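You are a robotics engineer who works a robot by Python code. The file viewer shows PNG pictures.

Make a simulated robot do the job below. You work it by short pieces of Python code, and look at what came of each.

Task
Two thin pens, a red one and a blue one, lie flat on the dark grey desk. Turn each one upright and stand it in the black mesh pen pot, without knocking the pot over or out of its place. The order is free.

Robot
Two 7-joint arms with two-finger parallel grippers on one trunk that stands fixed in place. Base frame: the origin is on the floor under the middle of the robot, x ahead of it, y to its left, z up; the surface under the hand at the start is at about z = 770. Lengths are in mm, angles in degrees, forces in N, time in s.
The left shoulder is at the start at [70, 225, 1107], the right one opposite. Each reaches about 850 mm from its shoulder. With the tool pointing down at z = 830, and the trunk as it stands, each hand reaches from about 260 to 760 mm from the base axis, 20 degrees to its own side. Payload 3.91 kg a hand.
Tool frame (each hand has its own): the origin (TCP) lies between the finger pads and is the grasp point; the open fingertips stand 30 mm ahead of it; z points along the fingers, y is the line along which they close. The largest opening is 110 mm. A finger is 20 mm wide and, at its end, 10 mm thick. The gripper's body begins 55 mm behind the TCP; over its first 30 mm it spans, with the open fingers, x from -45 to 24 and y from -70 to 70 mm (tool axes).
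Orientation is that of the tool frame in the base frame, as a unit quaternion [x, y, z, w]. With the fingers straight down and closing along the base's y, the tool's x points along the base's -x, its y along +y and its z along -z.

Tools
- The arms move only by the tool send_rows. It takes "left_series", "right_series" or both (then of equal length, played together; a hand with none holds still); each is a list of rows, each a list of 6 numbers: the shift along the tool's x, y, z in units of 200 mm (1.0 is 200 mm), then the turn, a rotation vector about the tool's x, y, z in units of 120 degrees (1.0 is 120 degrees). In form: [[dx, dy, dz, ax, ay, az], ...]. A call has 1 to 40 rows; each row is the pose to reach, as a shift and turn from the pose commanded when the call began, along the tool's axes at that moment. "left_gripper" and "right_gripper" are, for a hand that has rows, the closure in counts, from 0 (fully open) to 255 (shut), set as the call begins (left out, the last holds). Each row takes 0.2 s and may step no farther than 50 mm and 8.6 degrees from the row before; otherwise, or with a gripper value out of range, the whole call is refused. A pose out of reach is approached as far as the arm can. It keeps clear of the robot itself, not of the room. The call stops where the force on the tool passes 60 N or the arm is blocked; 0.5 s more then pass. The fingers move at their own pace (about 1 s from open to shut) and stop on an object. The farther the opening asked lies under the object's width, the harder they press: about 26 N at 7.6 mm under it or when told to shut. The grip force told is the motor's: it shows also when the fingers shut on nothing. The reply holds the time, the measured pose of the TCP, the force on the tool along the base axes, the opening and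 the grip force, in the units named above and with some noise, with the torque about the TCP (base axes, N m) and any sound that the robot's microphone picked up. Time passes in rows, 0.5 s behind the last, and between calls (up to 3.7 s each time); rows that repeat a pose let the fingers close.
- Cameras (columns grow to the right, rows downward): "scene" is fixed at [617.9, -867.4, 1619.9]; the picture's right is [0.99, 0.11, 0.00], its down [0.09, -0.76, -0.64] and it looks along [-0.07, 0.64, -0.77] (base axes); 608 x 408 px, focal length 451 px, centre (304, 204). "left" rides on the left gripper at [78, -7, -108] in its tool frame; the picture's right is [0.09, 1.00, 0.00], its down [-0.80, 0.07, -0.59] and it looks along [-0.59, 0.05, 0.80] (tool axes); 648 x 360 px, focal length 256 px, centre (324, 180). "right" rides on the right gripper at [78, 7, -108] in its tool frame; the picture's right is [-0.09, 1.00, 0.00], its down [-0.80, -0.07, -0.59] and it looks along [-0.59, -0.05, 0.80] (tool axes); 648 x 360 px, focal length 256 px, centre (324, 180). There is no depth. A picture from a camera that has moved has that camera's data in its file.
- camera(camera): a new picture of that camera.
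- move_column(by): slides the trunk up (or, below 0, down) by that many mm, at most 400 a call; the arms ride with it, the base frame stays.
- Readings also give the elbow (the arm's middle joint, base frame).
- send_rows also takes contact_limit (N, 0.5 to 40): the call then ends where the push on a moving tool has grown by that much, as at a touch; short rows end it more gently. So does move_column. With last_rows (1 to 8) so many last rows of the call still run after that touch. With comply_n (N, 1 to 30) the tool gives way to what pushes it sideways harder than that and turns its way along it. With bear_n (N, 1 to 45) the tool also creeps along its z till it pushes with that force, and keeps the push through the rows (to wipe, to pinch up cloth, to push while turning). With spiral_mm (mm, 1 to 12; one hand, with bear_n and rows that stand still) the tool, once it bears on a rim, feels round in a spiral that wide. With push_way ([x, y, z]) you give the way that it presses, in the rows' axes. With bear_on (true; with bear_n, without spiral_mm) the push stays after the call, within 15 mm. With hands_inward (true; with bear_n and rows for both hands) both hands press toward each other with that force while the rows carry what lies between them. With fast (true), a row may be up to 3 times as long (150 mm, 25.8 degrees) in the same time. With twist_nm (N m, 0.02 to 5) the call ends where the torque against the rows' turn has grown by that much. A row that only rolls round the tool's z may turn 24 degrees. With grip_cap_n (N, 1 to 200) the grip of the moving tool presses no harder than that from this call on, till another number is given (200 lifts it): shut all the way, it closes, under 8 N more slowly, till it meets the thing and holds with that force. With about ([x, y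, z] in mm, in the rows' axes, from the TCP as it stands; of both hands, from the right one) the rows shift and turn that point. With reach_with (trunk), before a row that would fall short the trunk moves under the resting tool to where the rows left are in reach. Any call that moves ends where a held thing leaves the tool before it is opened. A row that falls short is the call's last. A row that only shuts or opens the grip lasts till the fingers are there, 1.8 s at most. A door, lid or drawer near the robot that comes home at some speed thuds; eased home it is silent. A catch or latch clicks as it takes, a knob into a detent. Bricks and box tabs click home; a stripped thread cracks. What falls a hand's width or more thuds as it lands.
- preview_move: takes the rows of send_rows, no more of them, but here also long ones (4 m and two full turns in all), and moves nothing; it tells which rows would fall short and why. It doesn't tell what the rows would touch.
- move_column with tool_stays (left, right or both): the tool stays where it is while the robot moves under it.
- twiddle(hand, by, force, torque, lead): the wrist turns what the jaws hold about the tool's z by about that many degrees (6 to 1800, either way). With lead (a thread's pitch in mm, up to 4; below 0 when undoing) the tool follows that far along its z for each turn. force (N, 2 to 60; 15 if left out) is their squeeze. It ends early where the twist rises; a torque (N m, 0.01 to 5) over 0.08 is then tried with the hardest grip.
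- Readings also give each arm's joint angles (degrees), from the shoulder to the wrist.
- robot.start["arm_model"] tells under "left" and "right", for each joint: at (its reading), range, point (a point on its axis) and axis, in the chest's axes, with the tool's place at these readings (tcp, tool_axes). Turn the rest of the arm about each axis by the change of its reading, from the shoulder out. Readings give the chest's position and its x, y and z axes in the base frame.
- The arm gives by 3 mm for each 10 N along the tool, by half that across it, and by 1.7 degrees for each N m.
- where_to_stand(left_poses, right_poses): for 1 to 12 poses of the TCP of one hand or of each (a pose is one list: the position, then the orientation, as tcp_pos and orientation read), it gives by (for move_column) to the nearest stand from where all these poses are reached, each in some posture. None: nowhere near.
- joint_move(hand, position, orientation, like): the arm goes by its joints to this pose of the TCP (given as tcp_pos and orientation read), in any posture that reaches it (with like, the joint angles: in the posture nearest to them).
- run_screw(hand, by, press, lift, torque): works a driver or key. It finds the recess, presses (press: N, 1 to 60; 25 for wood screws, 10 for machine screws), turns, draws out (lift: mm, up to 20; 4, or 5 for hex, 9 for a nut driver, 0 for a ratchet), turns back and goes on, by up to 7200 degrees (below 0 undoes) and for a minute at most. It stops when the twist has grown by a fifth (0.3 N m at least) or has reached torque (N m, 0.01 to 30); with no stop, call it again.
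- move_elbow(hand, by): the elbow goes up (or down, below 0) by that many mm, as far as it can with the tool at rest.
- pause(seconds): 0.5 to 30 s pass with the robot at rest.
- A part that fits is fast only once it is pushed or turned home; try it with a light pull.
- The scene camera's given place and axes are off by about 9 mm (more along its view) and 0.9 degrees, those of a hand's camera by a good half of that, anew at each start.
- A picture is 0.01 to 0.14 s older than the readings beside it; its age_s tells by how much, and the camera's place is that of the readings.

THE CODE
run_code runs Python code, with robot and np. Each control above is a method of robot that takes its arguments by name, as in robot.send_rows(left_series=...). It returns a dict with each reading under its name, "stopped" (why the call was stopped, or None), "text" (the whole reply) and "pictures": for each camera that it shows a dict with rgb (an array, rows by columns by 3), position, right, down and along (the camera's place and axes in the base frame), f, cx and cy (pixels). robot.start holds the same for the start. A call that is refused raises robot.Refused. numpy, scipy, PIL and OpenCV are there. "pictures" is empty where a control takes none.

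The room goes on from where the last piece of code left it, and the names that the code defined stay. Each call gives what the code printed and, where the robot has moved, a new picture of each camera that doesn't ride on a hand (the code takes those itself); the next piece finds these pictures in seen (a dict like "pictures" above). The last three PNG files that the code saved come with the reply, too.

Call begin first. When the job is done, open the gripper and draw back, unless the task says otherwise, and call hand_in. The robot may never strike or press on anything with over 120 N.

Request:
begin()

```text
The code runs in /workdir/runs/start0.
clock: 0.0
left_tcp_pos: [443.7, -14.7, 1120.2]
left_orientation: [0.0, 1.0, 0.001, -0.001]
left_force: [-0.1, 0.6, 0.1]
left_ft_torque: [0.0, 0.01, -0.01]
left_gripper_width: 109.9
left_finger_force: 0.1
left_joint angles: [162.2, -2.1, -134.8, 90.8, -37.3, 71.5, -171.7]
left_elbow: [177.2, 200.8, 1388.3]
right_tcp_pos: [421.0, -392.9, 1123.5]
right_orientation: [0.0, 1.0, 0.002, 0.001]
right_force: [-0.6, 0.3, 0.2]
right_ft_torque: [-0.03, 0.01, 0.03]
right_gripper_width: 110.0
right_finger_force: 0.0
right_joint angles: [-6.0, 146.5, 12.5, 94.8, -83.8, 55.8, 108.2]
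right_elbow: [115.4, -388.1, 1357.6]
trunk travel left (down, up): [-602.0, 338.0]
chest position: [3.9, -0.9, 1107.1]
chest axes: [[1.0, -0.0002, -0.0032], [0.0002, 1.0, 0.0016], [0.0032, -0.0016, 1.0]]
at 0 s; pictures: scene
```

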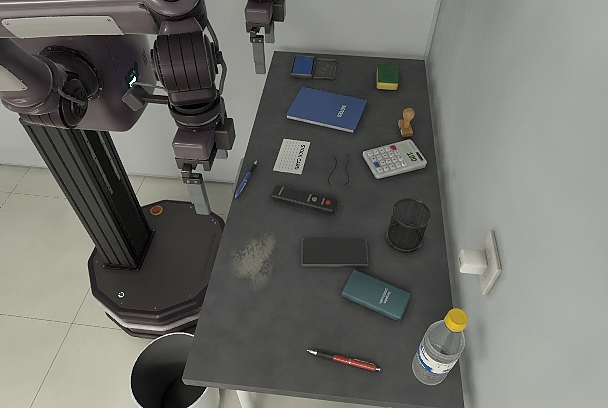

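```python
from PIL import Image
import json
print(robot.start.keys())
print(robot.start['arm_model'])
sc=robot.start['pictures']['scene']
print({k:v for k,v in sc.items() if k!='rgb'})
def save(p,name,s=2,crop=None):
    im=Image.fromarray(np.asarray(p['rgb']).astype('uint8'))
    if crop: im=im.crop(crop)
    im=im.resize((int(im.width*s),int(im.height*s)),Image.LANCZOS); im.save(name)
save(sc,'scene.png',3,(150,30,520,408))
L=robot.camera(camera='left'); R=robot.camera(camera='right')
print(L['text'])
pl=L['pictures']['left']; pr=R['pictures']['right']
save(pl,'l.png'); save(pr,'r.png')
for p in (pl,pr): print({k:v for k,v in p.items() if k!='rgb'})
```

```text
dict_keys(['stopped', 'text', 'clock', 'left_tcp_pos', 'left_orientation', 'left_force', 'left_ft_torque', 'left_gripper_width', 'left_finger_force', 'left_joint angles', 'left_elbow', 'right_tcp_pos', 'right_orientation', 'right_force', 'right_ft_torque', 'right_gripper_width', 'right_finger_force', 'right_joint angles', 'right_elbow', 'trunk travel left (down, up)', 'chest position', 'chest axes', 'pictures', 'arm_model'])
{'left': {'at': [162.24, -2.08, -134.84, 90.75, -37.29, 71.46, -171.74], 'range': [[-66.0, 170.0], [-23.0, 147.0], [-147.0, 147.0], [2.0, 144.0], [-84.0, 84.0], [-115.0, 115.0], [-172.0, 172.0]], 'point': [[66.4, 156.8, 0.2], [66.4, 226.8, 0.0], [93.6, 223.7, 85.8], [170.2, 202.2, 281.1], [364.7, -0.6, 229.3], [435.2, -10.8, 205.8], [435.4, -10.9, 150.8]], 'axis': [[0.0, -1.0, 0.0016], [-0.9533, 0.0005, 0.3019], [-0.3017, 0.0347, -0.9528], [0.6837, 0.7044, -0.1908], [-0.3104, 0.044, -0.9496], [0.1438, 0.9896, -0.0012], [-0.0045, 0.0018, 1.0]], 'slides': [False, False, False, False, False, False, False], 'tcp': [436.0, -11.2, 15.8], 'tool_axes': [[-1.0, 0.0001, -0.0045], [0.0001, 1.0, -0.0018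], [0.0045, -0.0018, -1.0]]}, 'right': {'at': [-6.0, 146.54, 12.53, 94.84, -83.84, 55.82, 108.24], 'range': [[-66.0, 170.0], [-23.0, 147.0], [-147.0, 147.0], [2.0, 144.0], [-84.0, 84.0], [-115.0, 115.0], [-172.0, 172.0]], 'point': [[66.4, -153.2, 0.7], [66.4, -223.2, 0.8], [74.0, -272.7, 75.6], [111.4, -384.6, 250.4], [392.0, -330.6, 252.7], [411.8, -389.5, 210.8], [412.4, -389.6, 155.8]], 'axis': [[0.0, -1.0, 0.0016], [-0.9949, 0.0002, 0.1013], [0.0845, -0.55, 0.8309], [-0.1614, 0.8153, 0.5561], [0.1671, -0.5327, 0.8296], [0.9497, 0.3129, 0.0096], [0.0105, -0.001, -0.9999]], 'slides': [False, False, False, False, False, False, False], 'tcp': [413.8, -389.7, 20.8], 'tool_axes': [[-0.9999, 0.0001, -0.0105], [0.0001, 1.0, -0.001], [0.0105, -0.001, -0.9999]]}}
{'position': array([ 617.9, -867.4, 1619.9]), 'right': array([0.9938, 0.1116, 0.    ]), 'down': array([ 0.0857, -0.7628, -0.6409]), 'along': array([-0.0715,  0.6369, -0.7676]), 'f': 451.0, 'cx': 304.0, 'cy': 204.0, 'age_s': 0.097}
taken
{'position': array([ 365.5,  -21.9, 1227.6]), 'right': array([-0.0882,  0.9961,  0.0027]), 'down': array([0.8016, 0.0694, 0.5939]), 'along': array([ 0.5914,  0.0545, -0.8046]), 'f': 255.9, 'cx': 324.0, 'cy': 180.0, 'age_s': 0.109}
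{'position': array([ 342.7, -386.8, 1233. ]), 'right': array([0.088 , 0.9961, 0.0026]), 'down': array([ 0.7983, -0.0722,  0.598 ]), 'along': array([ 0.5958, -0.0505, -0.8015]), 'f': 255.9, 'cx': 324.0, 'cy': 180.0, 'age_s': 0.113}
at 0 s; pictures: scene.png, l.png, r.png
```

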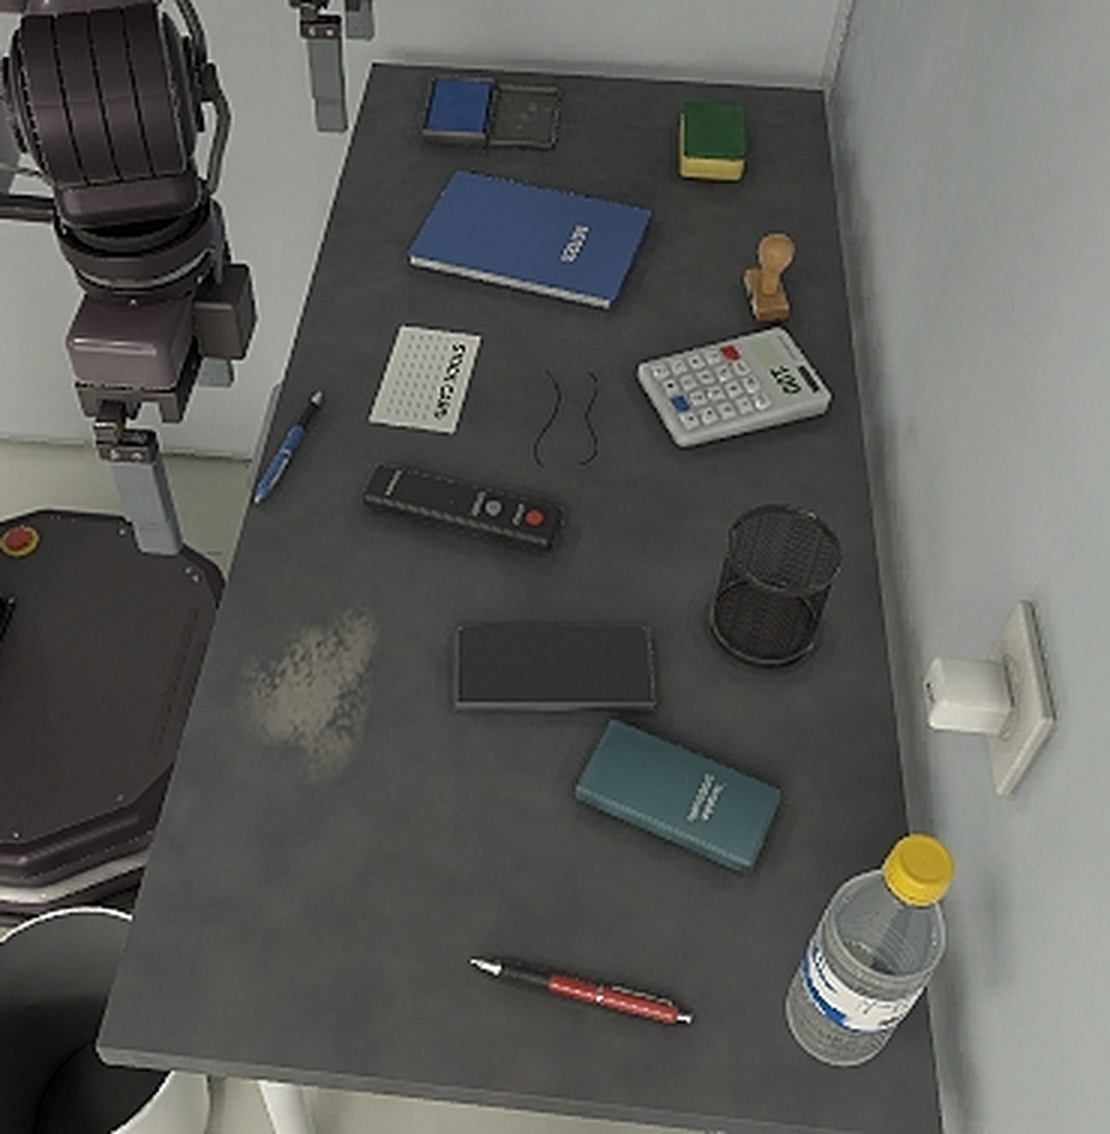

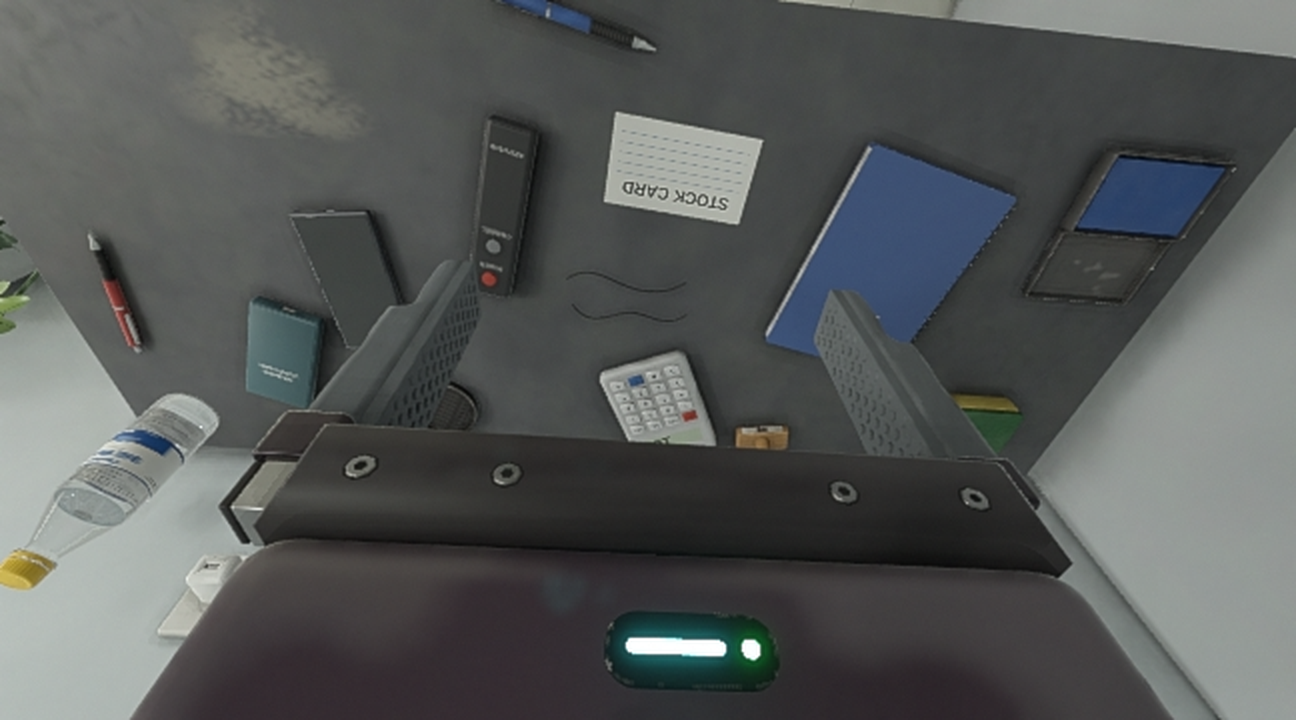

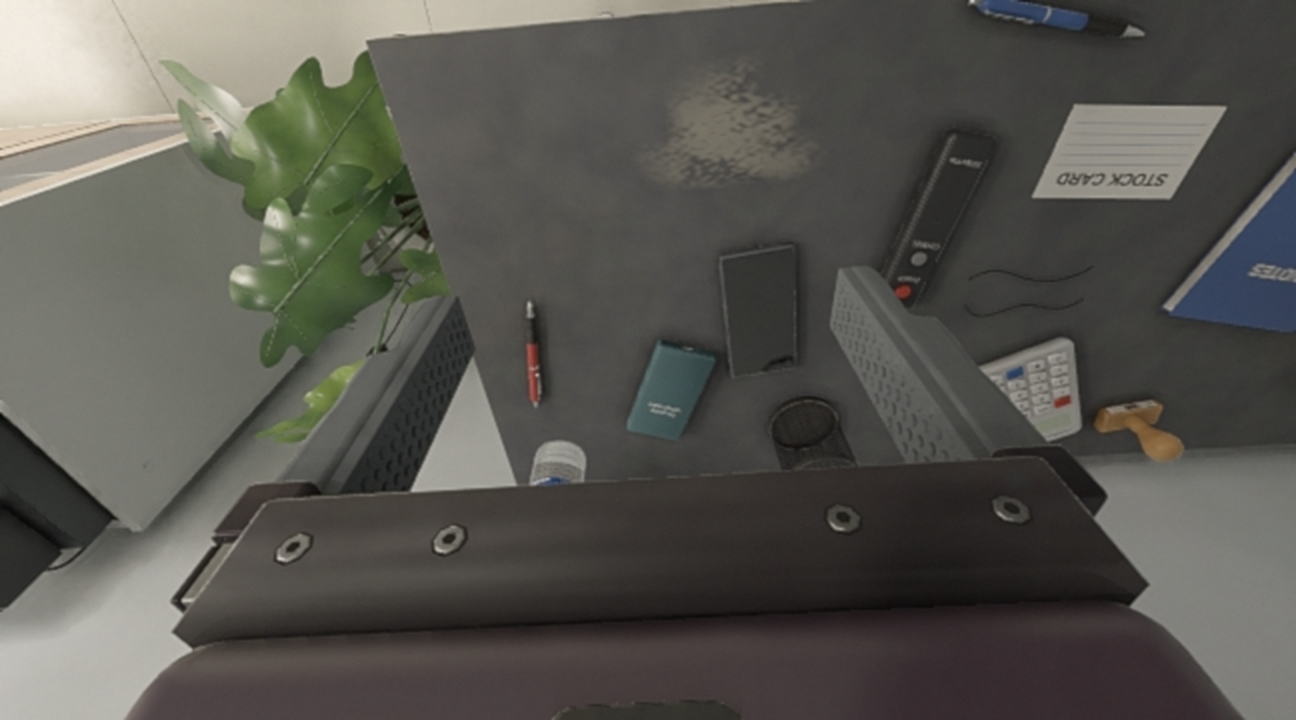

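```python
from scipy.spatial.transform import Rotation as Rot
np.set_printoptions(precision=1,suppress=True)
def ray(p,u,v):
    d=np.array(p['along'])+np.array(p['right'])*(u-p['cx'])/p['f']+np.array(p['down'])*(v-p['cy'])/p['f']
    return np.array(p['position'],float),d/np.linalg.norm(d)
def bp(p,u,v,z=770):
    o,d=ray(p,u,v); return o+d*(z-o[2])/d[2]
def proj(p,X):
    d=np.array(X,float)-np.array(p['position']); z=d@np.array(p['along'])
    return np.array([p['cx']+p['f']*(d@np.array(p['right']))/z,p['cy']+p['f']*(d@np.array(p['down']))/z])
def tri(rs):
    A=np.zeros((3,3));b=np.zeros(3)
    for o,d in rs:
        M=np.eye(3)-np.outer(d,d);A+=M;b+=M@o
    X=np.linalg.solve(A,b)
    return X,[round(float(np.linalg.norm(np.cross(X-o,d))),1) for o,d in rs]
S=lambda u,v:(150+u/3,30+v/3)
print('blue tip',bp(sc,*S(321,392),775),bp(pl,657/2,48/2,775),bp(pr,1144/2,34/2,775))
print(tri([ray(sc,*S(321,392)),ray(pl,657/2,48/2),ray(pr,1144/2,34/2)]))
print('blue end',bp(sc,*S(257,502),775),bp(pr,968/2,3/2,775))
print('red tip',bp(sc,*S(470,961),775),bp(pl,90/2,231/2,775),bp(pr,530/2,301/2,775))
print(tri([ray(sc,*S(470,961)),ray(pl,90/2,231/2),ray(pr,530/2,301/2)]))
print('red end',bp(sc,*S(691,1020),775),bp(pl,141/2,351/2,775),bp(pr,536/2,406/2,775))
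print('pot base',bp(sc,*S(766,620),772),bp(pr,804/2,422/2,772))
for z in (850,860,870,880): print('pot top',z,bp(sc,*S(784,547),z),bp(sc,*S(727,547),z),bp(sc,*S(841,547),z))
print('bottle',bp(sc,*S(840,1015),770),bp(sc,*S(920,865),990))
print('desk',bp(sc,*S(98,1047)),bp(sc,*S(372,63)),bp(sc,*S(825,88)),bp(sc,*S(940,1130)))
print('plug',bp(sc,*S(930,700),900),bp(sc,*S(930,700),950),bp(sc,*S(930,700),1000))
```

```text
blue tip [398.5 -31.4 775. ] [404.8 -10.4 775. ] [409.7 -13.8 775. ]
(array([403.7, -13. , 766.4]), [11.1, 3.4, 8.3])
blue end [ 369.  -163.9  775. ] [ 378.1 -152.5  775. ]
red tip [ 585.1 -529.6  775. ] [ 595.1 -517.9  775. ] [ 596.9 -529.7  775. ]
(array([ 593., -527.,  773.]), [8.1, 6.5, 5.2])
red end [ 725.9 -551.6  775. ] [ 733.4 -538.6  775. ] [ 739.5 -555.1  775. ]
pot base [ 782.5 -235.4  772. ] [ 798.  -232.1  772. ]
pot top 850 [ 782.5 -226.   850. ] [ 741.1 -230.6  850. ] [ 823.8 -221.3  850. ]
pot top 860 [ 780.3 -234.3  860. ] [ 739.5 -238.9  860. ] [ 821.1 -229.7  860. ]
pot top 870 [ 778.2 -242.6  870. ] [ 737.9 -247.2  870. ] [ 818.5 -238.1  870. ]
pot top 880 [ 776. -251.  880.] [ 736.3 -255.4  880. ] [ 815.8 -246.5  880. ]
bottle [ 819.4 -536.2  770. ] [ 812.  -541.4  990. ]
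desk [ 362.3 -607.4  770. ] [360.4 504.8 770. ] [871.4 511.  770. ] [ 874.  -598.9  770. ]
plug [ 857.5 -381.4  900. ] [ 840.9 -415.1  950. ] [ 824.2 -448.9 1000. ]
at 0 s; pictures: none, as the robot has not moved
```

```python
import time
from scipy.optimize import least_squares
state=dict(robot.start)
def upd(r):
    for k,v in r.items():
        if k not in('pictures','text'): state[k]=v
    return r
def pose(h): return np.array(state[h+'_tcp_pos'],float),Rot.from_quat(state[h+'_orientation'])
def mkrows(h,wps,step=30,astep=6,start=None):
    p0,R0=start or pose(h); rows=[]; pa,Ra=p0,R0
    for pb,Rb in wps:
        pb=np.array(pb,float); Rb=Ra if Rb is None else Rb
        rv=(Ra.inv()*Rb).as_rotvec()
        n=max(1,int(np.ceil(max(np.linalg.norm(pb-pa)/step,np.degrees(np.linalg.norm(rv))/astep))))
        for i in range(1,n+1):
            t=i/n; p=pa+(pb-pa)*t; R=Ra*Rot.from_rotvec(rv*t)
            rows.append([float(x) for x in list(R0.inv().apply(p-p0)/200)+list((R0.inv()*R).as_rotvec(degrees=True)/120)])
        pa,Ra=pb,Rb
    return rows
def show(h,r=None):
    p,R=pose(h)
    print(h,'stopped:',state.get('stopped'),'p',p,'z',np.round(R.apply([0,0,1]),2).tolist(),'x',np.round(R.apply([1,0,0]),2).tolist(),'F',state[h+'_force'],'w',state[h+'_gripper_width'],'gf',state[h+'_finger_force'],'q',state[h+'_joint angles'],'elb',state[h+'_elbow'])
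def go(h,wps,step=30,astep=6,grip=None,hold=0,**kw):
    rows=mkrows(h,wps,step,astep); rows+= [rows[-1]]*hold
    a={h+'_series':rows}
    if grip is not None: a[h+'_gripper']=int(grip)
    r=upd(robot.send_rows(**a,**kw)); show(h); return r
def prev(h,wps,step=60,astep=15):
    r=robot.preview_move(**{h+'_series':mkrows(h,wps,step,astep)}); print(r['text']); return r
def ori(z,x):
    z=np.array(z,float); z/=np.linalg.norm(z); x=np.array(x,float); x=x-z*(x@z); x/=np.linalg.norm(x)
    return Rot.from_matrix(np.c_[x,np.cross(z,x),z])
def cam(h,name=None,s=2):
    r=robot.camera(camera=h); p=r['pictures'][h]
    if name: save(p,name,s)
    return p
AM=robot.start['arm_model']
def fk(h,q,chest=None):
    m=AM[h]; R=Rot.identity(); t=np.zeros(3); pts=[]
    for i in range(7):
        a=np.array(m['axis'][i]);a=a/np.linalg.norm(a);c=np.array(m['point'][i])
        pts.append(R.apply(c)+t)
        Ri=Rot.from_rotvec(a*np.radians(q[i]-m['at'][i]))
        t=R.apply(c-Ri.apply(c))+t; R=R*Ri
    C=np.array(state['chest axes']).T; c0=np.array(state['chest position'] if chest is None else chest)
    p=C@(R.apply(m['tcp'])+t)+c0
    Rt=Rot.from_matrix(C@R.as_matrix()@np.array(m['tool_axes']).T)
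    return p,Rt,[C@x+c0 for x in pts]
print(fk('right',state['right_joint angles'])[0],fk('right',state['right_joint angles'])[1].as_quat())
def ik(h,p,R,n=25,chest=None,q0=None,seed=0):
    rg=np.array(AM[h]['range']); rng=np.random.default_rng(seed); out=[]
    mid=rg.mean(1); hw=(rg[:,1]-rg[:,0])/2
    for k in range(n):
        s=rng.uniform(rg[:,0],rg[:,1]) if q0 is None else np.clip(q0,rg[:,0]+.1,rg[:,1]-.1)
        def f(q):
            pp,RR,_=fk(h,q,chest); return np.r_[pp-p,(RR*R.inv()).as_rotvec(degrees=True)*3,0.5*((q-mid)/hw)**3]
        r=least_squares(f,s,bounds=(rg[:,0],rg[:,1]),max_nfev=60)
        if np.linalg.norm(r.fun[:6])<2 and not any(np.abs(r.x-o).max()<12 for o in out): out.append(r.x)
        if q0 is not None: break
    return out
def tilt(d,al):  # d: horizontal direction of the pen's tip; tool leans by al toward it; camera on the rear side
    d=np.array([d[0],d[1],0.]);d/=np.linalg.norm(d);a=np.radians(al)
    return ori(d*np.sin(a)+np.array([0,0,-np.cos(a)]),-d)
def fin(yaw,be):
    y=np.radians(yaw);b=np.radians(be)
    return ori([np.cos(y)*np.cos(b),np.sin(y)*np.cos(b),-np.sin(b)],[0,0,1])
t0=time.time()
for nm,p,R in [('blue25',[380,-135,797],tilt([.216,.976],25)),('fin0',[785,-233,905],fin(0,25)),('fin30',[785,-233,905],fin(30,25)),('fin0hi',[785,-233,1030],fin(0,25)),('redv',[680,-541,801],ori([0,0,-1],[-.985,.17,0]))]:
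    print(nm)
    for q in ik('right',np.array(p,float),R,n=8): print('  ',q,'elb',fk('right',q)[2][3])
print(time.time()-t0)
```

```text
[ 417.9 -391.  1125.9] [-0.  1.  0.  0.]
blue25
   [-54.4 131.4  30.2 128.7 -27.2   4.1  81.2] elb [ 247.7 -442.4 1213.3]
   [ 77.4  65.  -91.3 126.5 -58.9  -3.8  69.9] elb [ 211.4 -487.6 1075.2]
fin0
   [  39.6   15.3  -15.7   72.6   -9.1  -43.5 -152.9] elb [ 270.5 -298.3  895.7]
   [ 39.  -11.5  14.4  72.7   5.2 -44.6 158.4] elb [ 271.1 -169.3  890.4]
   [ 65.2  38.8 -67.1  72.  -17.4 -34.3 -98.2] elb [ 296.3 -397.7 1011.6]
   [  52.2   32.6  -44.8   72.1  -16.   -38.3 -117.7] elb [ 284.5 -373.9  958.9]
fin30
   [  49.2   15.7    2.5   53.3  -50.6  -28.5 -162.4] elb [ 301.8 -305.9  933.9]
   [ 53.9 -11.8  48.3  58.5 -33.5 -61.3 144.5] elb [ 317.9 -177.4  943.5]
   [  62.2   37.6  -51.6   58.3  -34.5    0.3 -122.5] elb [ 294.7 -394.9 1003.1]
   [  71.3   41.6  -72.4   60.2  -25.1    6.1 -109. ] elb [ 296.5 -409.3 1037.3]
fin0hi
   [  51.2   16.5  -13.5   75.8  -22.5  -56.1 -143.6] elb [ 307.7 -304.9  941.6]
   [ 49.4 -10.   10.   76.6  13.1 -58.7 156.4] elb [ 307.9 -175.6  929.7]
   [-63.2 146.1  52.7  75.4 -25.9 -17.9 -47.9] elb [ 306.  -378.1 1212.7]
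   [ 71.3  36.9 -52.2  73.8 -36.6 -40.6 -97.6] elb [ 310.5 -391.4 1039. ]
   [ 83.6  40.5 -72.2  73.8 -36.3 -33.8 -83.3] elb [ 309.9 -404.4 1086.5]
redv
5.740986347198486
at 0 s; pictures: none, as the robot has not moved
```

```python
c0=np.array(state['chest position'])
cands=[('blue25',[380,-135,797],tilt([.216,.976],25)),('fin0',[785,-233,905],fin(0,25)),('fin0hi',[785,-233,1030],fin(0,25)),
('redv',[665,-538,801],ori([0,0,-1],[-.985,.17,0])),('red_tipup25',[612,-530,797],tilt([.985,-.17],25)),('red_mid_y',[520,-480,797],tilt([0,1],25)),('red_mid_x',[520,-480,797],tilt([1,0],25))]
for dz in (0,-80,-160):
  print('== dz',dz)
  for nm,p,R in cands:
    print(nm)
    for q in ik('right',np.array(p,float),R,n=6,chest=c0+[0,0,dz])[:3]: print('  ',q,'elb',fk('right',q,c0+[0,0,dz])[2][3])
```

```text
== dz 0
blue25
   [-54.4 131.4  30.2 128.7 -27.2   4.1  81.2] elb [ 247.7 -442.4 1213.3]
fin0
   [  39.6   15.3  -15.7   72.6   -9.1  -43.5 -152.9] elb [ 270.5 -298.3  895.7]
   [ 39.  -11.5  14.4  72.7   5.2 -44.6 158.4] elb [ 271.1 -169.3  890.4]
   [ 65.2  38.8 -67.1  72.  -17.4 -34.3 -98.2] elb [ 296.3 -397.7 1011.6]
fin0hi
   [  51.2   16.5  -13.5   75.8  -22.5  -56.1 -143.6] elb [ 307.7 -304.9  941.6]
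   [ 49.4 -10.   10.   76.6  13.1 -58.7 156.4] elb [ 307.9 -175.6  929.7]
   [-63.2 146.1  52.7  75.4 -25.9 -17.9 -47.9] elb [ 306.  -378.1 1212.7]
redv
red_tipup25
   [ 76.   63.1 -81.9  60.1 -58.   -5.6  94.3] elb [ 219.8 -482.6 1072.8]
   [  95.4    6.6  115.    60.4   57.3   -4.6 -150.5] elb [ 365.6 -276.5 1126.9]
   [-63.4 129.5  19.9  68.3 -25.3  17.8 129.2] elb [ 253.7 -451.5 1178.3]
red_mid_y
   [-61.8 132.3   6.5  64.6 -15.   61.9  39.9] elb [ 259.  -444.4 1186.1]
red_mid_x
   [120.5  11.5 139.3  94.3  39.4   2.1 165.7] elb [ 328.9 -296.9 1242.1]
   [  94.3   -6.4  107.4   88.7   69.8  -20.1 -171.8] elb [ 370.1 -209.5 1124.2]
   [-39.9 115.    7.4  95.3 -30.    5.7 115.6] elb [ 168.3 -494.8 1193.7]
== dz -80
blue25
   [-40.5 126.4  34.5 133.3 -37.3  14.1  87. ] elb [ 204.4 -458.7 1159. ]
fin0
   [  47.2   18.5  -16.8   75.7  -18.8  -51.3 -143. ] elb [ 293.4 -314.   847. ]
   [ 44.9 -10.4  11.2  76.3   9.7 -54.1 158. ] elb [ 292.9 -174.   831.7]
   [  57.1   31.5  -37.5   74.7  -27.3  -44.6 -115.7] elb [ 298.7 -370.7  898.1]
fin0hi
   [  62.2   16.6  -12.9   72.2  -33.8  -61.3 -135.4] elb [ 334.7 -305.4  909.8]
   [-58.2 146.6  58.6  72.  -34.8 -12.7 -49.7] elb [ 296.4 -375.2 1155.4]
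redv
red_tipup25
   [ 105.2    5.4  112.9   64.3   62.2    2.1 -153. ] elb [ 358.7 -270.9 1098. ]
   [-49.7 130.3  15.2  72.  -32.3  22.3 128.1] elb [ 233.6 -449.7 1140.6]
red_mid_y
   [-49.  133.4   4.   67.8 -28.2  66.5  33.1] elb [ 239.5 -441.2 1148.2]
red_mid_x
   [  98.2   -8.6   96.7   90.9   81.   -16.7 -172. ] elb [ 367.1 -199.1 1068. ]
   [-22.6 117.4   1.2  98.7 -38.8  11.4 116.6] elb [ 141.8 -490.3 1147.3]
== dz -160
blue25
   [-23.9 127.3  34.1 134.2 -39.9  27.8  93.7] elb [ 162.7 -456.  1114.8]
fin0
   [  54.6   14.1  -10.3   75.2  -24.   -60.  -145.9] elb [ 319.4 -293.9  794.3]
   [-60.8 146.1  55.2  74.4 -29.9 -15.7 -48.5] elb [ 301.  -378.  1063.2]
fin0hi
   [  75.4   15.9  -13.6   63.7  -43.9  -63.9 -128.1] elb [ 355.6 -302.   893.3]
   [-63.9 147.   83.3  62.2 -49.5 -15.4 -64.5] elb [ 306.9 -370.9 1060.6]
redv
red_tipup25
   [ 113.9    5.5  110.5   63.5   67.2    9.6 -152.3] elb [ 344.5 -271.7 1061.1]
   [-41.4 130.7  18.   70.6 -43.8  26.7 122.8] elb [ 216.7 -447.6 1085.1]
red_mid_y
   [-39.7 143.  -20.   69.   26.6  74.3  76.7] elb [ 235.  -410.1 1116.6]
red_mid_x
   [ 109.4   -8.5   95.1   90.9   84.    -5.4 -172. ] elb [ 353.5 -199.4 1045.1]
   [-12.8 118.6   4.2  97.9 -50.5  17.3 115.1] elb [ 121.6 -486.8 1084.2]
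at 0 s; pictures: none, as the robot has not moved
```

```python
prev('left',[([430,180,1100],None)])
prev('right',[([400,-260,1020],tilt([.216,.976],10)),([385,-170,930],tilt([.216,.976],25)),([380,-135,800],None)])
```

```text
left hand would fall short: row 2, 3, 4 (row 2: joint 1, 3, 7 at its end (1 is at the shoulder); short by 16.0 mm and 0.0 degrees; another posture of the arm reaches the last pose; with reach_with the robot looks for a place from which the rows are in reach)
every row is in reach
at 0 s; pictures: scene
```

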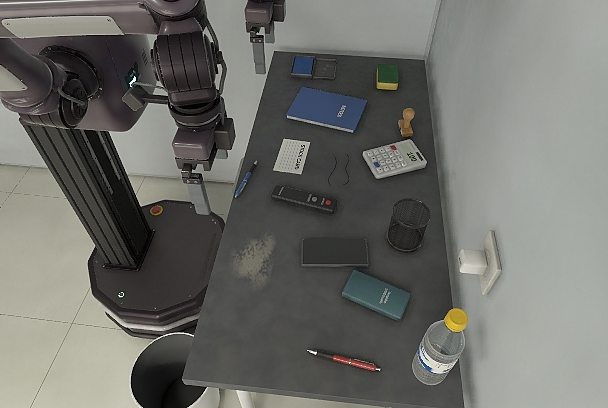

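```python
pL,RL=pose('left')
for yaw in (-60,-30,30):
    for p in ([480,120,1080],[520,100,1050]):
        print(yaw,p); prev('left',[(p,Rot.from_euler('z',yaw,degrees=True)*RL)])
```

```text
-60 [480, 120, 1080]
left hand would fall short: row 1, 2, 3, 4 (row 1: joint 3, 7 at its end (1 is at the shoulder); short by 6.0 mm and 2.0 degrees; another posture of the arm reaches the last pose; with reach_with the robot looks for a place from which the rows are in reach)
-60 [520, 100, 1050]
left hand would fall short: row 1, 2, 3, 4 (row 1: joint 3, 7 at its end (1 is at the shoulder); short by 7.0 mm and 2.0 degrees; another posture of the arm reaches the last pose; with reach_with the robot looks for a place from which the rows are in reach)
-30 [480, 120, 1080]
left hand would fall short: row 1, 2, 3 (row 1: joint 3, 7 at its end (1 is at the shoulder); short by 5.0 mm and 1.0 degrees; another posture of the arm reaches the last pose; with reach_with the robot looks for a place from which the rows are in reach)
-30 [520, 100, 1050]
left hand would fall short: row 1, 2, 3 (row 1: joint 3, 7 at its end (1 is at the shoulder); short by 6.0 mm and 1.0 degrees; another posture of the arm reaches the last pose; with reach_with the robot looks for a place from which the rows are in reach)
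30 [480, 120, 1080]
every row is in reach
30 [520, 100, 1050]
every row is in reach
at 0 s; pictures: scene
```

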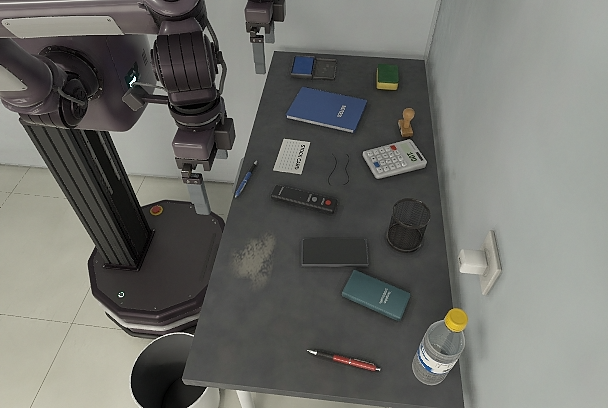

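```python
go('left',[([480,150,1090],Rot.from_euler('z',30,degrees=True)*RL)])
prev('right',[([600,-300,1020],tilt([1,0],20))])
```

```text
left stopped: None p [ 480.3  150.3 1088.3] z [-0.01, 0.0, -1.0] x [-0.87, -0.5, 0.0] F [-0.4, 0.4, -0.2] w 109.9 gf 0.0 q [160.7, 13.4, -147.2, 98.3, -51.5, 62.4, -169.4] elb [180.1, 282.4, 1380.0]
every row is in reach
at 2 s; pictures: scene
```

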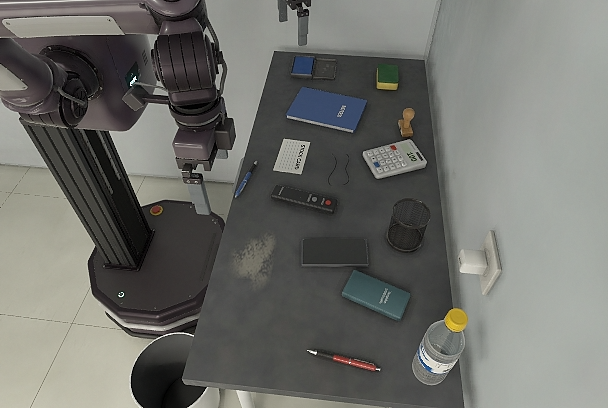

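```python
go('right',[([640,-300,1000],tilt([1,0],15))],hold=2)
pa=cam('right','a.png')
go('right',[([720,-220,980],tilt([1,0],15))],hold=2)
pb=cam('right','b.png')
```

```text
right stopped: None p [ 638.9 -301.8 1004.5] z [0.26, 0.0, -0.97] x [-0.97, 0.0, -0.26] F [-0.6, 0.3, 0.8] w 110.0 gf 0.0 q [-53.1, 146.2, 51.6, 69.8, -71.6, 25.5, 124.1] elb [284.0, -379.1, 1253.4]
right stopped: None p [ 652.6 -287.1  997.4] z [0.27, 0.0, -0.96] x [-0.96, 0.0, -0.27] F [-0.1, 0.2, 0.8] w 110.0 gf 0.1 q [-65.1, 145.9, 72.6, 61.7, -82.8, 12.5, 117.3] elb [307.2, -377.3, 1209.1]
at 7 s; pictures: scene, a.png, b.png
```

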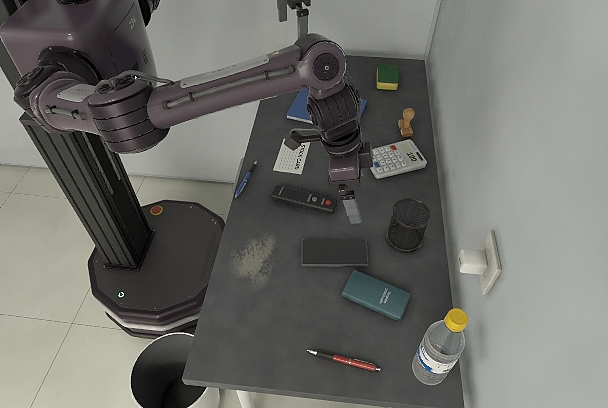

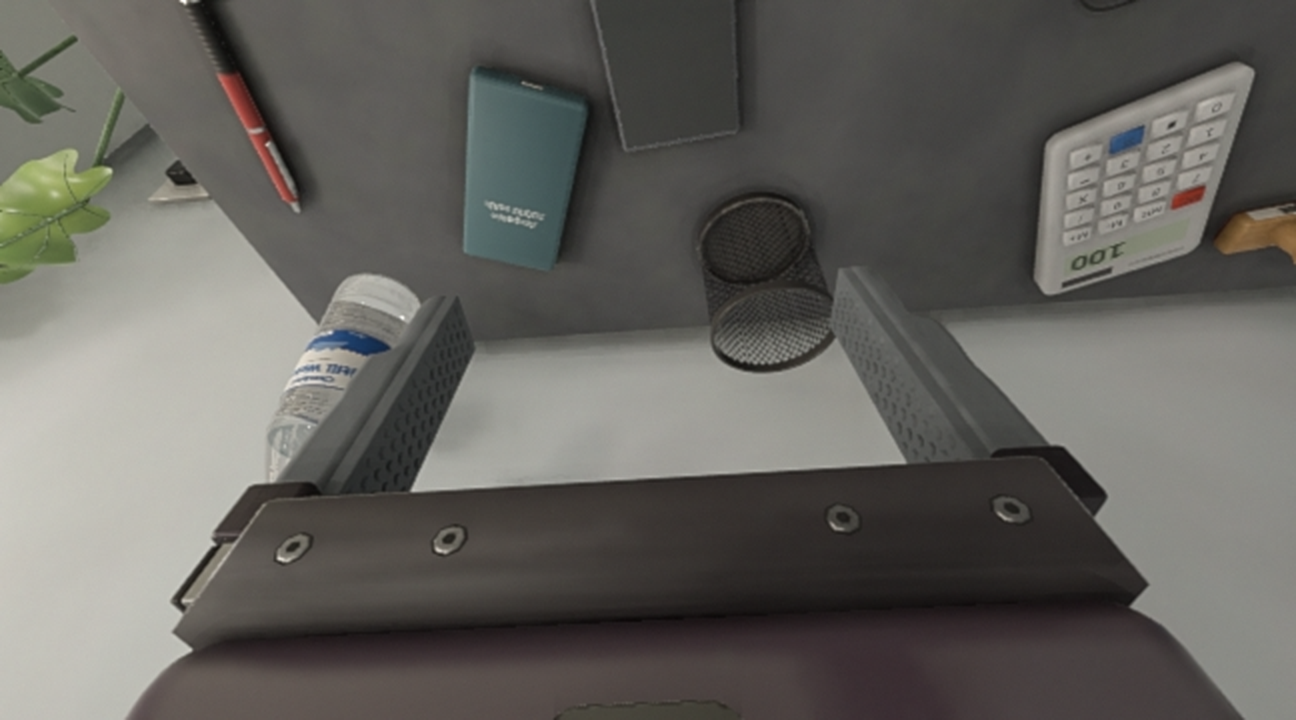

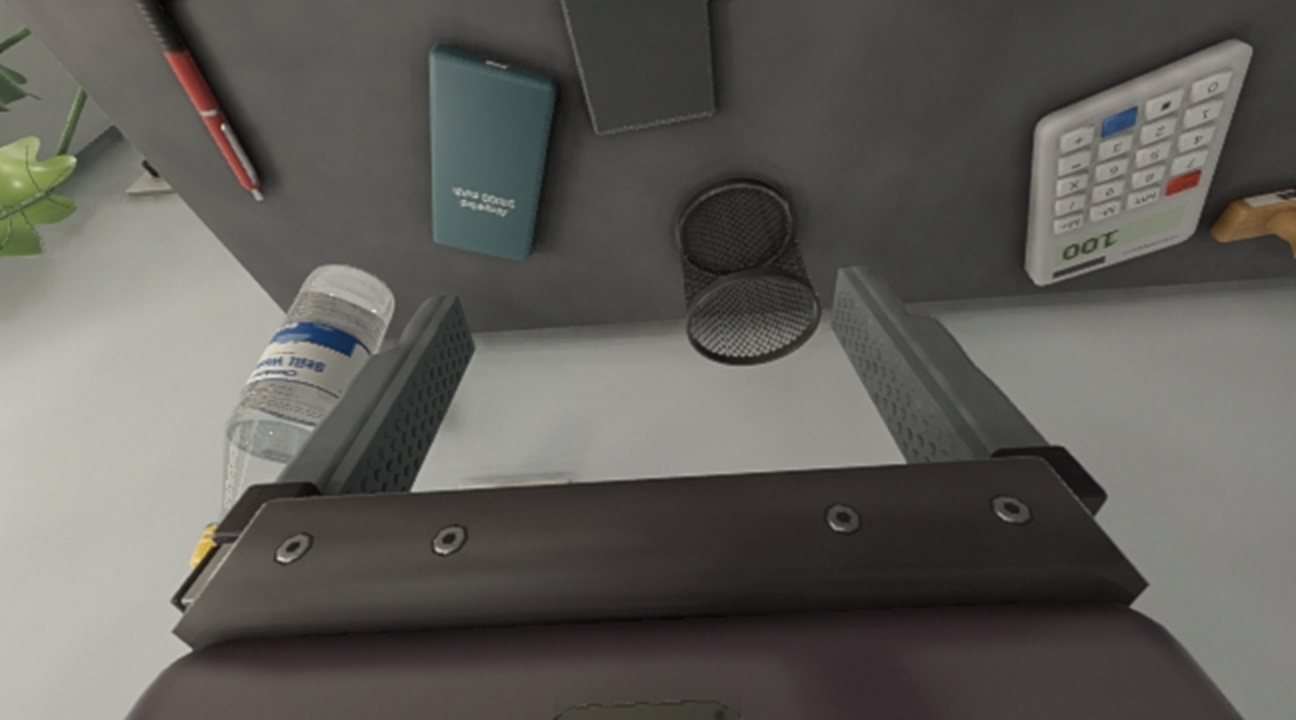

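```python
from PIL import ImageDraw
save(pa,'a.png',6,(335,85,435,195)); save(pb,'b.png',6,(325,80,425,190))
prev('right',[(pose('right')[0]+[-10,0,0],None)])
r=go('right',[(pose('right')[0]+[-10,0,0],None)],hold=2); print(r['text'])
```

```text
every row is in reach
right stopped: None p [ 641.6 -285.7  997.1] z [0.27, 0.0, -0.96] x [-0.96, 0.0, -0.27] F [0.5, 0.4, 1.4] w 110.0 gf 0.1 q [-64.5, 143.6, 73.1, 66.1, -83.0, 11.7, 119.4] elb [302.7, -389.9, 1211.1]
clock: 7.4
left_tcp_pos: [479.6, 151.0, 1089.2]
left_orientation: [-0.259, 0.966, 0.003, -0.003]
left_force: [0.1, 0.6, 0.6]
left_mean force: [-0.09, -0.13, -0.12]
left_ft_torque: [-0.01, 0.0, 0.03]
left_gripper_width: 109.9
left_finger_force: 0.0
left_joint angles: [161.0, 13.3, -147.3, 98.3, -51.7, 62.7, -169.6]
left_elbow: [183.8, 282.0, 1380.4]
right_tcp_pos: [641.6, -285.7, 997.1]
right_orientation: [0.001, 0.991, 0.001, 0.136]
right_force: [0.5, 0.4, 1.4]
right_mean force: [-0.43, -0.19, 0.03]
right_ft_torque: [0.02, 0.01, -0.02]
right_gripper_width: 110.0
right_finger_force: 0.1
right_joint angles: [-64.5, 143.6, 73.1, 66.1, -83.0, 11.7, 119.4]
right_elbow: [302.7, -389.9, 1211.1]
right joints allow a turn about the tool's z of: [50.0, -290.0]
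trunk travel left (down, up): [-602.0, 338.0]
chest position: [6.4, -0.8, 1105.6]
chest axes: [[1.0, 0.0, -0.0046], [0.0, 1.0, 0.0007], [0.0046, -0.0007, 1.0]]
at 7 s; pictures: scene, a.png, b.png
```

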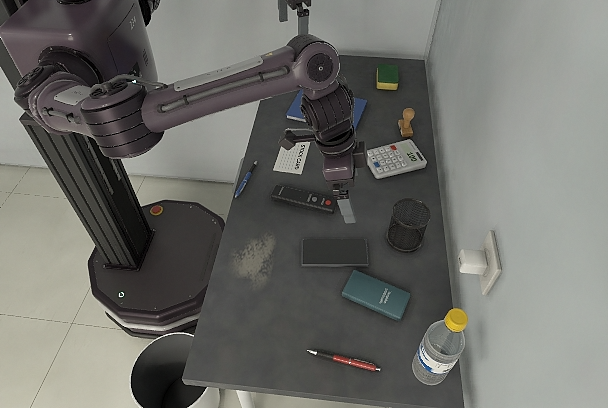

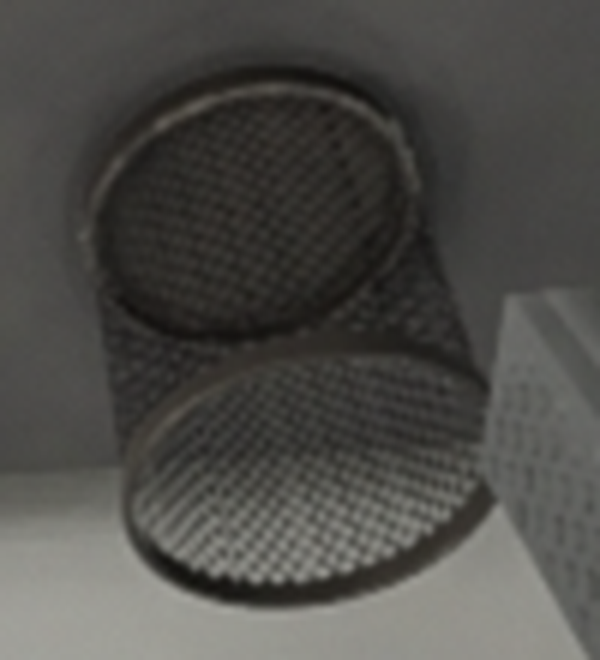

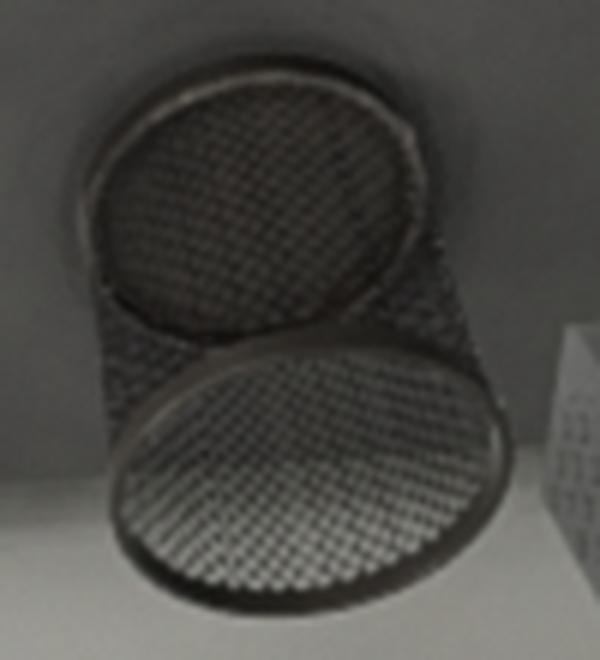

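```python
def circres(p,pts,c,z,r):
    return [np.linalg.norm(bp(p,u,v,z)[:2]-c)-r for u,v in pts]
B=lambda L:[(325+u/6,80+v/6) for u,v in L]
rimb=B([(112,500),(142,573),(200,603),(280,616),(380,596),(460,548),(503,490),(512,450),(493,397),(148,425),(218,370),(330,342),(420,355)])
baseb=B([(82,215),(110,130),(180,78),(280,57),(370,85),(415,135),(425,190)])
f=lambda x:circres(pb,rimb,x[:2],x[2],x[3])+circres(pb,baseb,x[:2],771,x[3])
r=least_squares(f,[790,-233,865,41]); print(r.x,np.round(r.fun,1))
pot=r.x.copy()
print('red',bp(pb,262/2,199/2,775),bp(pa,298/2,211/2,775),'red/black',bp(pa,229/2,72/2,775),bp(pb,176/2,52/2,775))
print('wall base',bp(pb,550/2,330/2),bp(pb,1000/2,297/2),bp(pa,550/2,338/2))
prev('right',[([480,-280,1000],tilt([.8,.6],20)),([380,-170,900],tilt([.216,.976],15))])
```

```text
[ 794.  -230.   866.4   41.9] [-0.7 -0.  -0.3  0.7  0.3 -0.5 -0.6 -0.2  0.1 -0.8  0.5  0.5 -0.4 -0.1
  1.   0.3 -0.2 -0.6  0.1  1. ]
red [ 732.6 -551.8  775. ] [ 732.7 -554.3  775. ] red/black [ 641.6 -536.3  775. ] [ 642.2 -536.3  775. ]
wall base [ 891.2 -391.8  770. ] [892.3   6.8 770. ] [ 891.8 -412.1  770. ]
every row is in reach
at 7 s; pictures: scene
```

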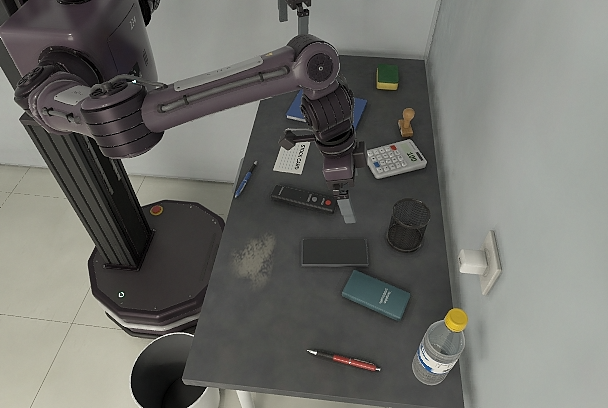

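```python
go('right',[([480,-280,1000],tilt([.8,.6],20)),([380,-170,900],tilt([.216,.976],15))],hold=2)
pc=cam('right','a.png')
```

```text
right stopped: None p [ 380.9 -169.6  901.4] z [0.05, 0.25, -0.97] x [-0.21, -0.95, -0.25] F [0.1, 0.7, 0.2] w 110.0 gf 0.1 q [-45.3, 122.9, 50.4, 131.6, -59.5, 18.7, 85.5] elb [203.1, -465.7, 1221.2]
at 11 s; pictures: scene, a.png
```

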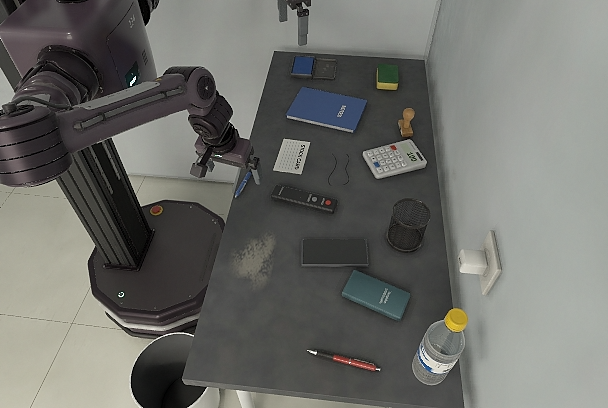

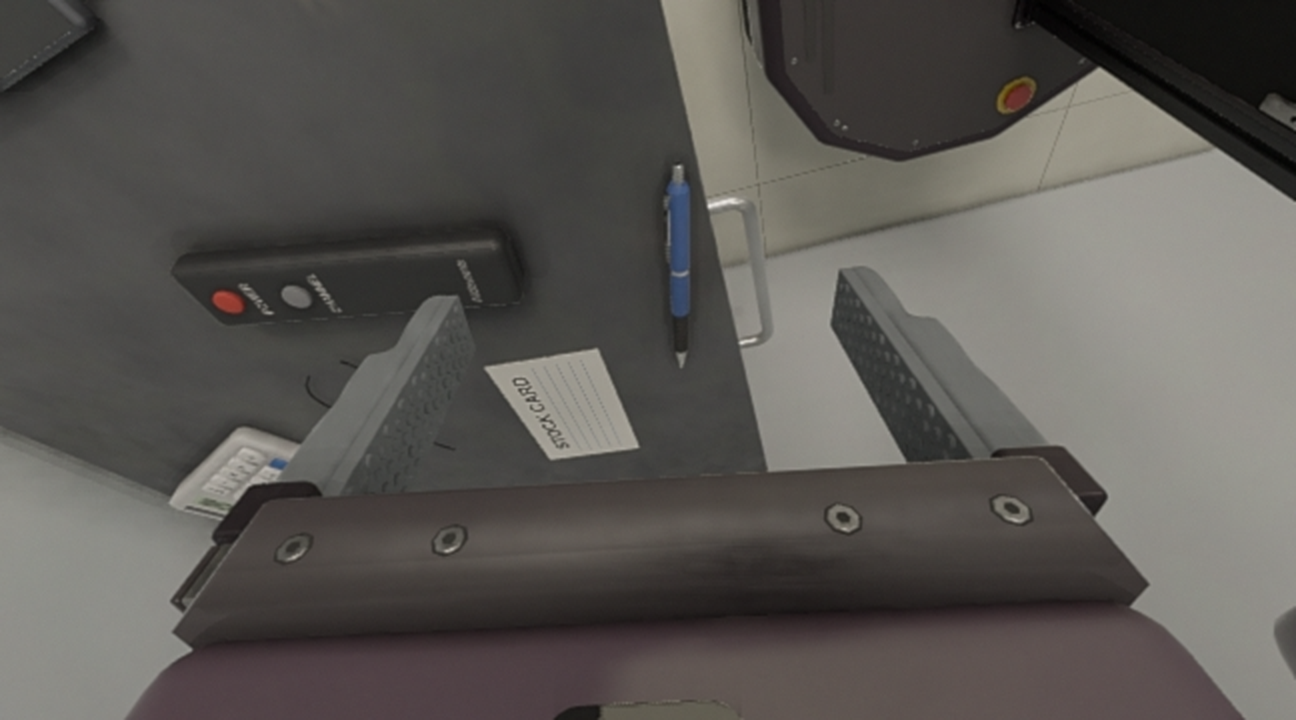

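```python
save(pc,'a.png',8,(310,70,370,195))
p,R=pose('right')
for x,y in ((10,-55),(-10,-55),(10,55),(-10,55)): print((x,y),2*proj(pc,p+R.apply([x,y,30])))
for nm,uv in dict(end=(678,165),body0=(679,183),ring=(680,273),black=(681,316),tip=(682,368)).items(): print(nm,bp(pc,uv[0]/2,uv[1]/2,776))
print('edge',bp(pc,660/2,0),bp(pc,766/2,470/2))
print(tri([ray(pc,682/2,368/2),ray(pr,1144/2,34/2)]),tri([ray(pc,678/2,165/2),ray(pr,968/2,3/2)]))
save(pc,'b.png',6,(200,120,260,190)); save(pc,'c.png',6,(400,120,460,190))
```

```text
(10, -55) [465.8 283.3]
(-10, -55) [484.1 337.6]
(10, 55) [833.2 253.4]
(-10, 55) [825.1 311.8]
end [ 370.3 -146.2  776. ]
body0 [ 372.1 -137.4  776. ]
ring [385.1 -84.3 776. ]
black [392.8 -51.5 776. ]
tip [404.5  -2.5 776. ]
edge [ 360.9 -207.2  770. ] [369.3 181.5 770. ]
(array([402.5, -32.6, 799.1]), [3.7, 3.7]) (array([ 366.8, -200.9,  869.7]), [3.9, 3.9])
at 11 s; pictures: a.png, b.png, c.png
```

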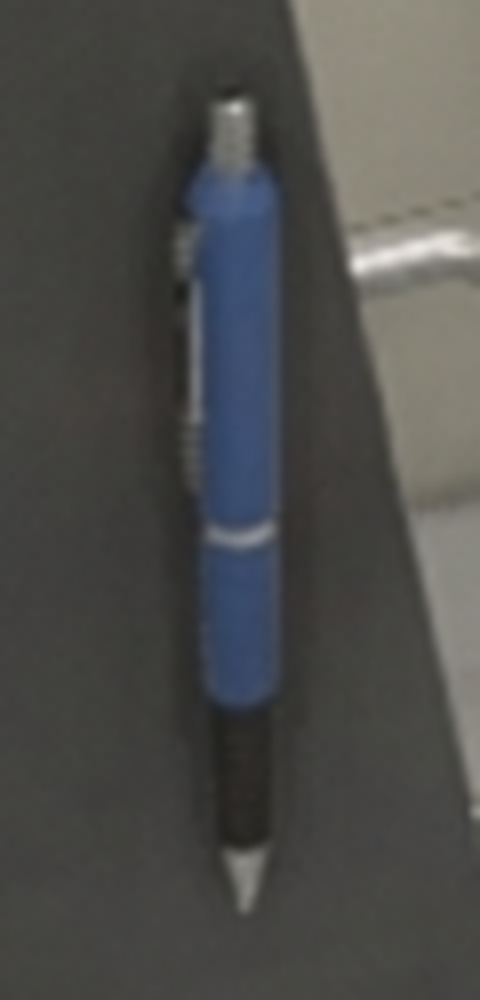

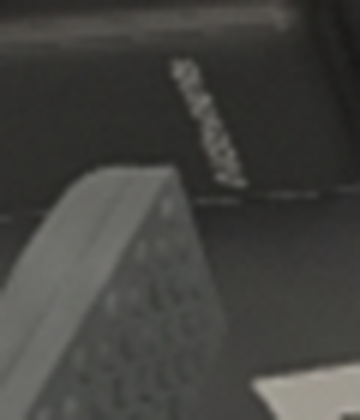

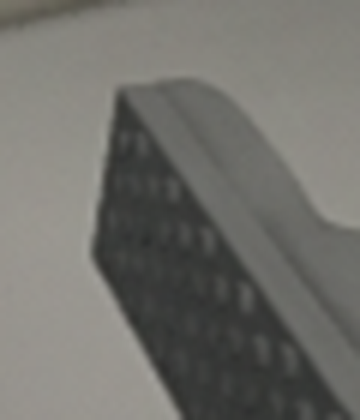

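```python
def corr(p,c):
    M=np.c_[p['right'],p['down'],p['along']]
    M2=M@Rot.from_rotvec(np.radians(c[3:6])).as_matrix()
    q=dict(p); q['position']=np.array(p['position'])+M@c[:3]; q['right'],q['down'],q['along']=M2.T
    return q
obs={'c1':[(pr,1074,104),(pc,599,348)],'c2':[(pr,1226,106),(pc,639,447)],'c3':[(pr,1171,199),(pc,551,460)],'c4':[(pr,1032,198),(pc,485,367)],
'rr':[(pr,903,292),(pc,228,301)],'rg':[(pr,919,259),(pc,296,296)],'cb':[(pr,1016,372),(pa,1127,139),(pb,1119,122)],'cr':[(pr,1063,401),(pa,1187,198),(pb,1183,183)],
'bt':[(pr,1144,34),(pc,682,368)],'re':[(pr,536,406),(pa,298,211),(pb,262,199)],'p1':[(pr,731,377),(pa,624,151),(pb,597,134)],'p2':[(pr,798,367),(pa,738,131),(pb,714,113)]}
pT,RT=pose('right')
tips=[((10,-55),(458,295.4)),((-10,-55),(475,348)),((10,55),(840,269)),((-10,55),(831,324))]
def bundle(usetips=True,fixtip=None):
    ks=list(obs)
    X0=[bp(obs[k][0][0],obs[k][0][1]/2,obs[k][0][2]/2,772) for k in ks]
    def f(x):
        c=x[:6]; res=[]
        for i,k in enumerate(ks):
            for p,u,v in obs[k]: res+=list(proj(corr(p,c),x[8+3*i:11+3*i])-[u/2,v/2])
            if k in('c1','c2','c3','c4'): res.append((x[10+3*i]-x[7])*2)
        if usetips:
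            for (a,b),uv in tips: res+=list(proj(corr(pc,c),pT+RT.apply([a,b,x[6]]))-np.array(uv)/2)
        res+=list(c[:3]/4*0.7)+list(c[3:]/0.5*0.7)+[(x[6]-30)/(10 if fixtip is None else 0.1),(x[7]-770)/10]
        return res
    r=least_squares(f,np.r_[np.zeros(6),30,770,np.ravel(X0)])
    print('corr',np.round(r.x[:6],2).tolist(),'tipz',r.x[6],'desk',r.x[7],'rms',np.sqrt(np.mean(r.fun**2)))
    print({k:np.round(r.x[8+3*i:11+3*i],1).tolist() for i,k in enumerate(ks)})
    return r.x[:6]
bundle(False); CC=bundle(True); bundle(True,30)
```

```text
corr [-2.39, -1.88, 0.54, 0.49, 0.69, -0.3] tipz 29.999999999999996 desk 774.0169302406886 rms 0.33005398859792595
{'c1': [446.4, -44.0, 774.0], 'c2': [458.3, 82.0, 774.0], 'c3': [534.7, 77.3, 774.0], 'c4': [523.0, -50.0, 774.0], 'rr': [601.3, -156.3, 792.1], 'rg': [566.7, -149.1, 792.7], 'cb': [719.5, -3.3, 784.6], 'cr': [763.3, 61.1, 790.1], 'bt': [399.6, -17.7, 782.3], 're': [729.7, -547.5, 775.5], 'p1': [705.1, -317.9, 775.4], 'p2': [695.4, -246.5, 780.5]}
corr [-2.16, 1.97, -0.31, 0.72, 0.88, -0.37] tipz 22.37413028098742 desk 773.6048575156999 rms 0.442163202207499
{'c1': [446.9, -39.7, 773.6], 'c2': [458.5, 87.5, 773.6], 'c3': [535.6, 82.8, 773.6], 'c4': [524.3, -45.6, 773.6], 'rr': [602.1, -153.8, 793.7], 'rg': [567.6, -146.5, 794.0], 'cb': [720.6, 0.2, 785.3], 'cr': [764.3, 64.7, 791.3], 'bt': [399.4, -13.9, 782.7], 're': [730.1, -545.0, 779.4], 'p1': [705.3, -316.7, 779.0], 'p2': [696.0, -245.4, 783.1]}
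corr [-2.55, -2.56, 5.31, 0.71, 0.98, -0.27] tipz 29.99457172956335 desk 766.7276818387061 rms 0.49867560301339303
{'c1': [447.0, -38.4, 766.7], 'c2': [458.7, 89.0, 766.7], 'c3': [535.7, 84.3, 766.7], 'c4': [524.3, -44.4, 766.7], 'rr': [603.3, -151.7, 785.2], 'rg': [568.5, -144.5, 785.8], 'cb': [725.2, 5.5, 774.0], 'cr': [769.0, 70.3, 780.9], 'bt': [399.4, -13.2, 776.5], 're': [732.4, -545.4, 770.5], 'p1': [708.0, -316.3, 769.8], 'p2': [699.3, -244.3, 772.9]}
at 11 s; pictures: none, as the robot has not moved
```

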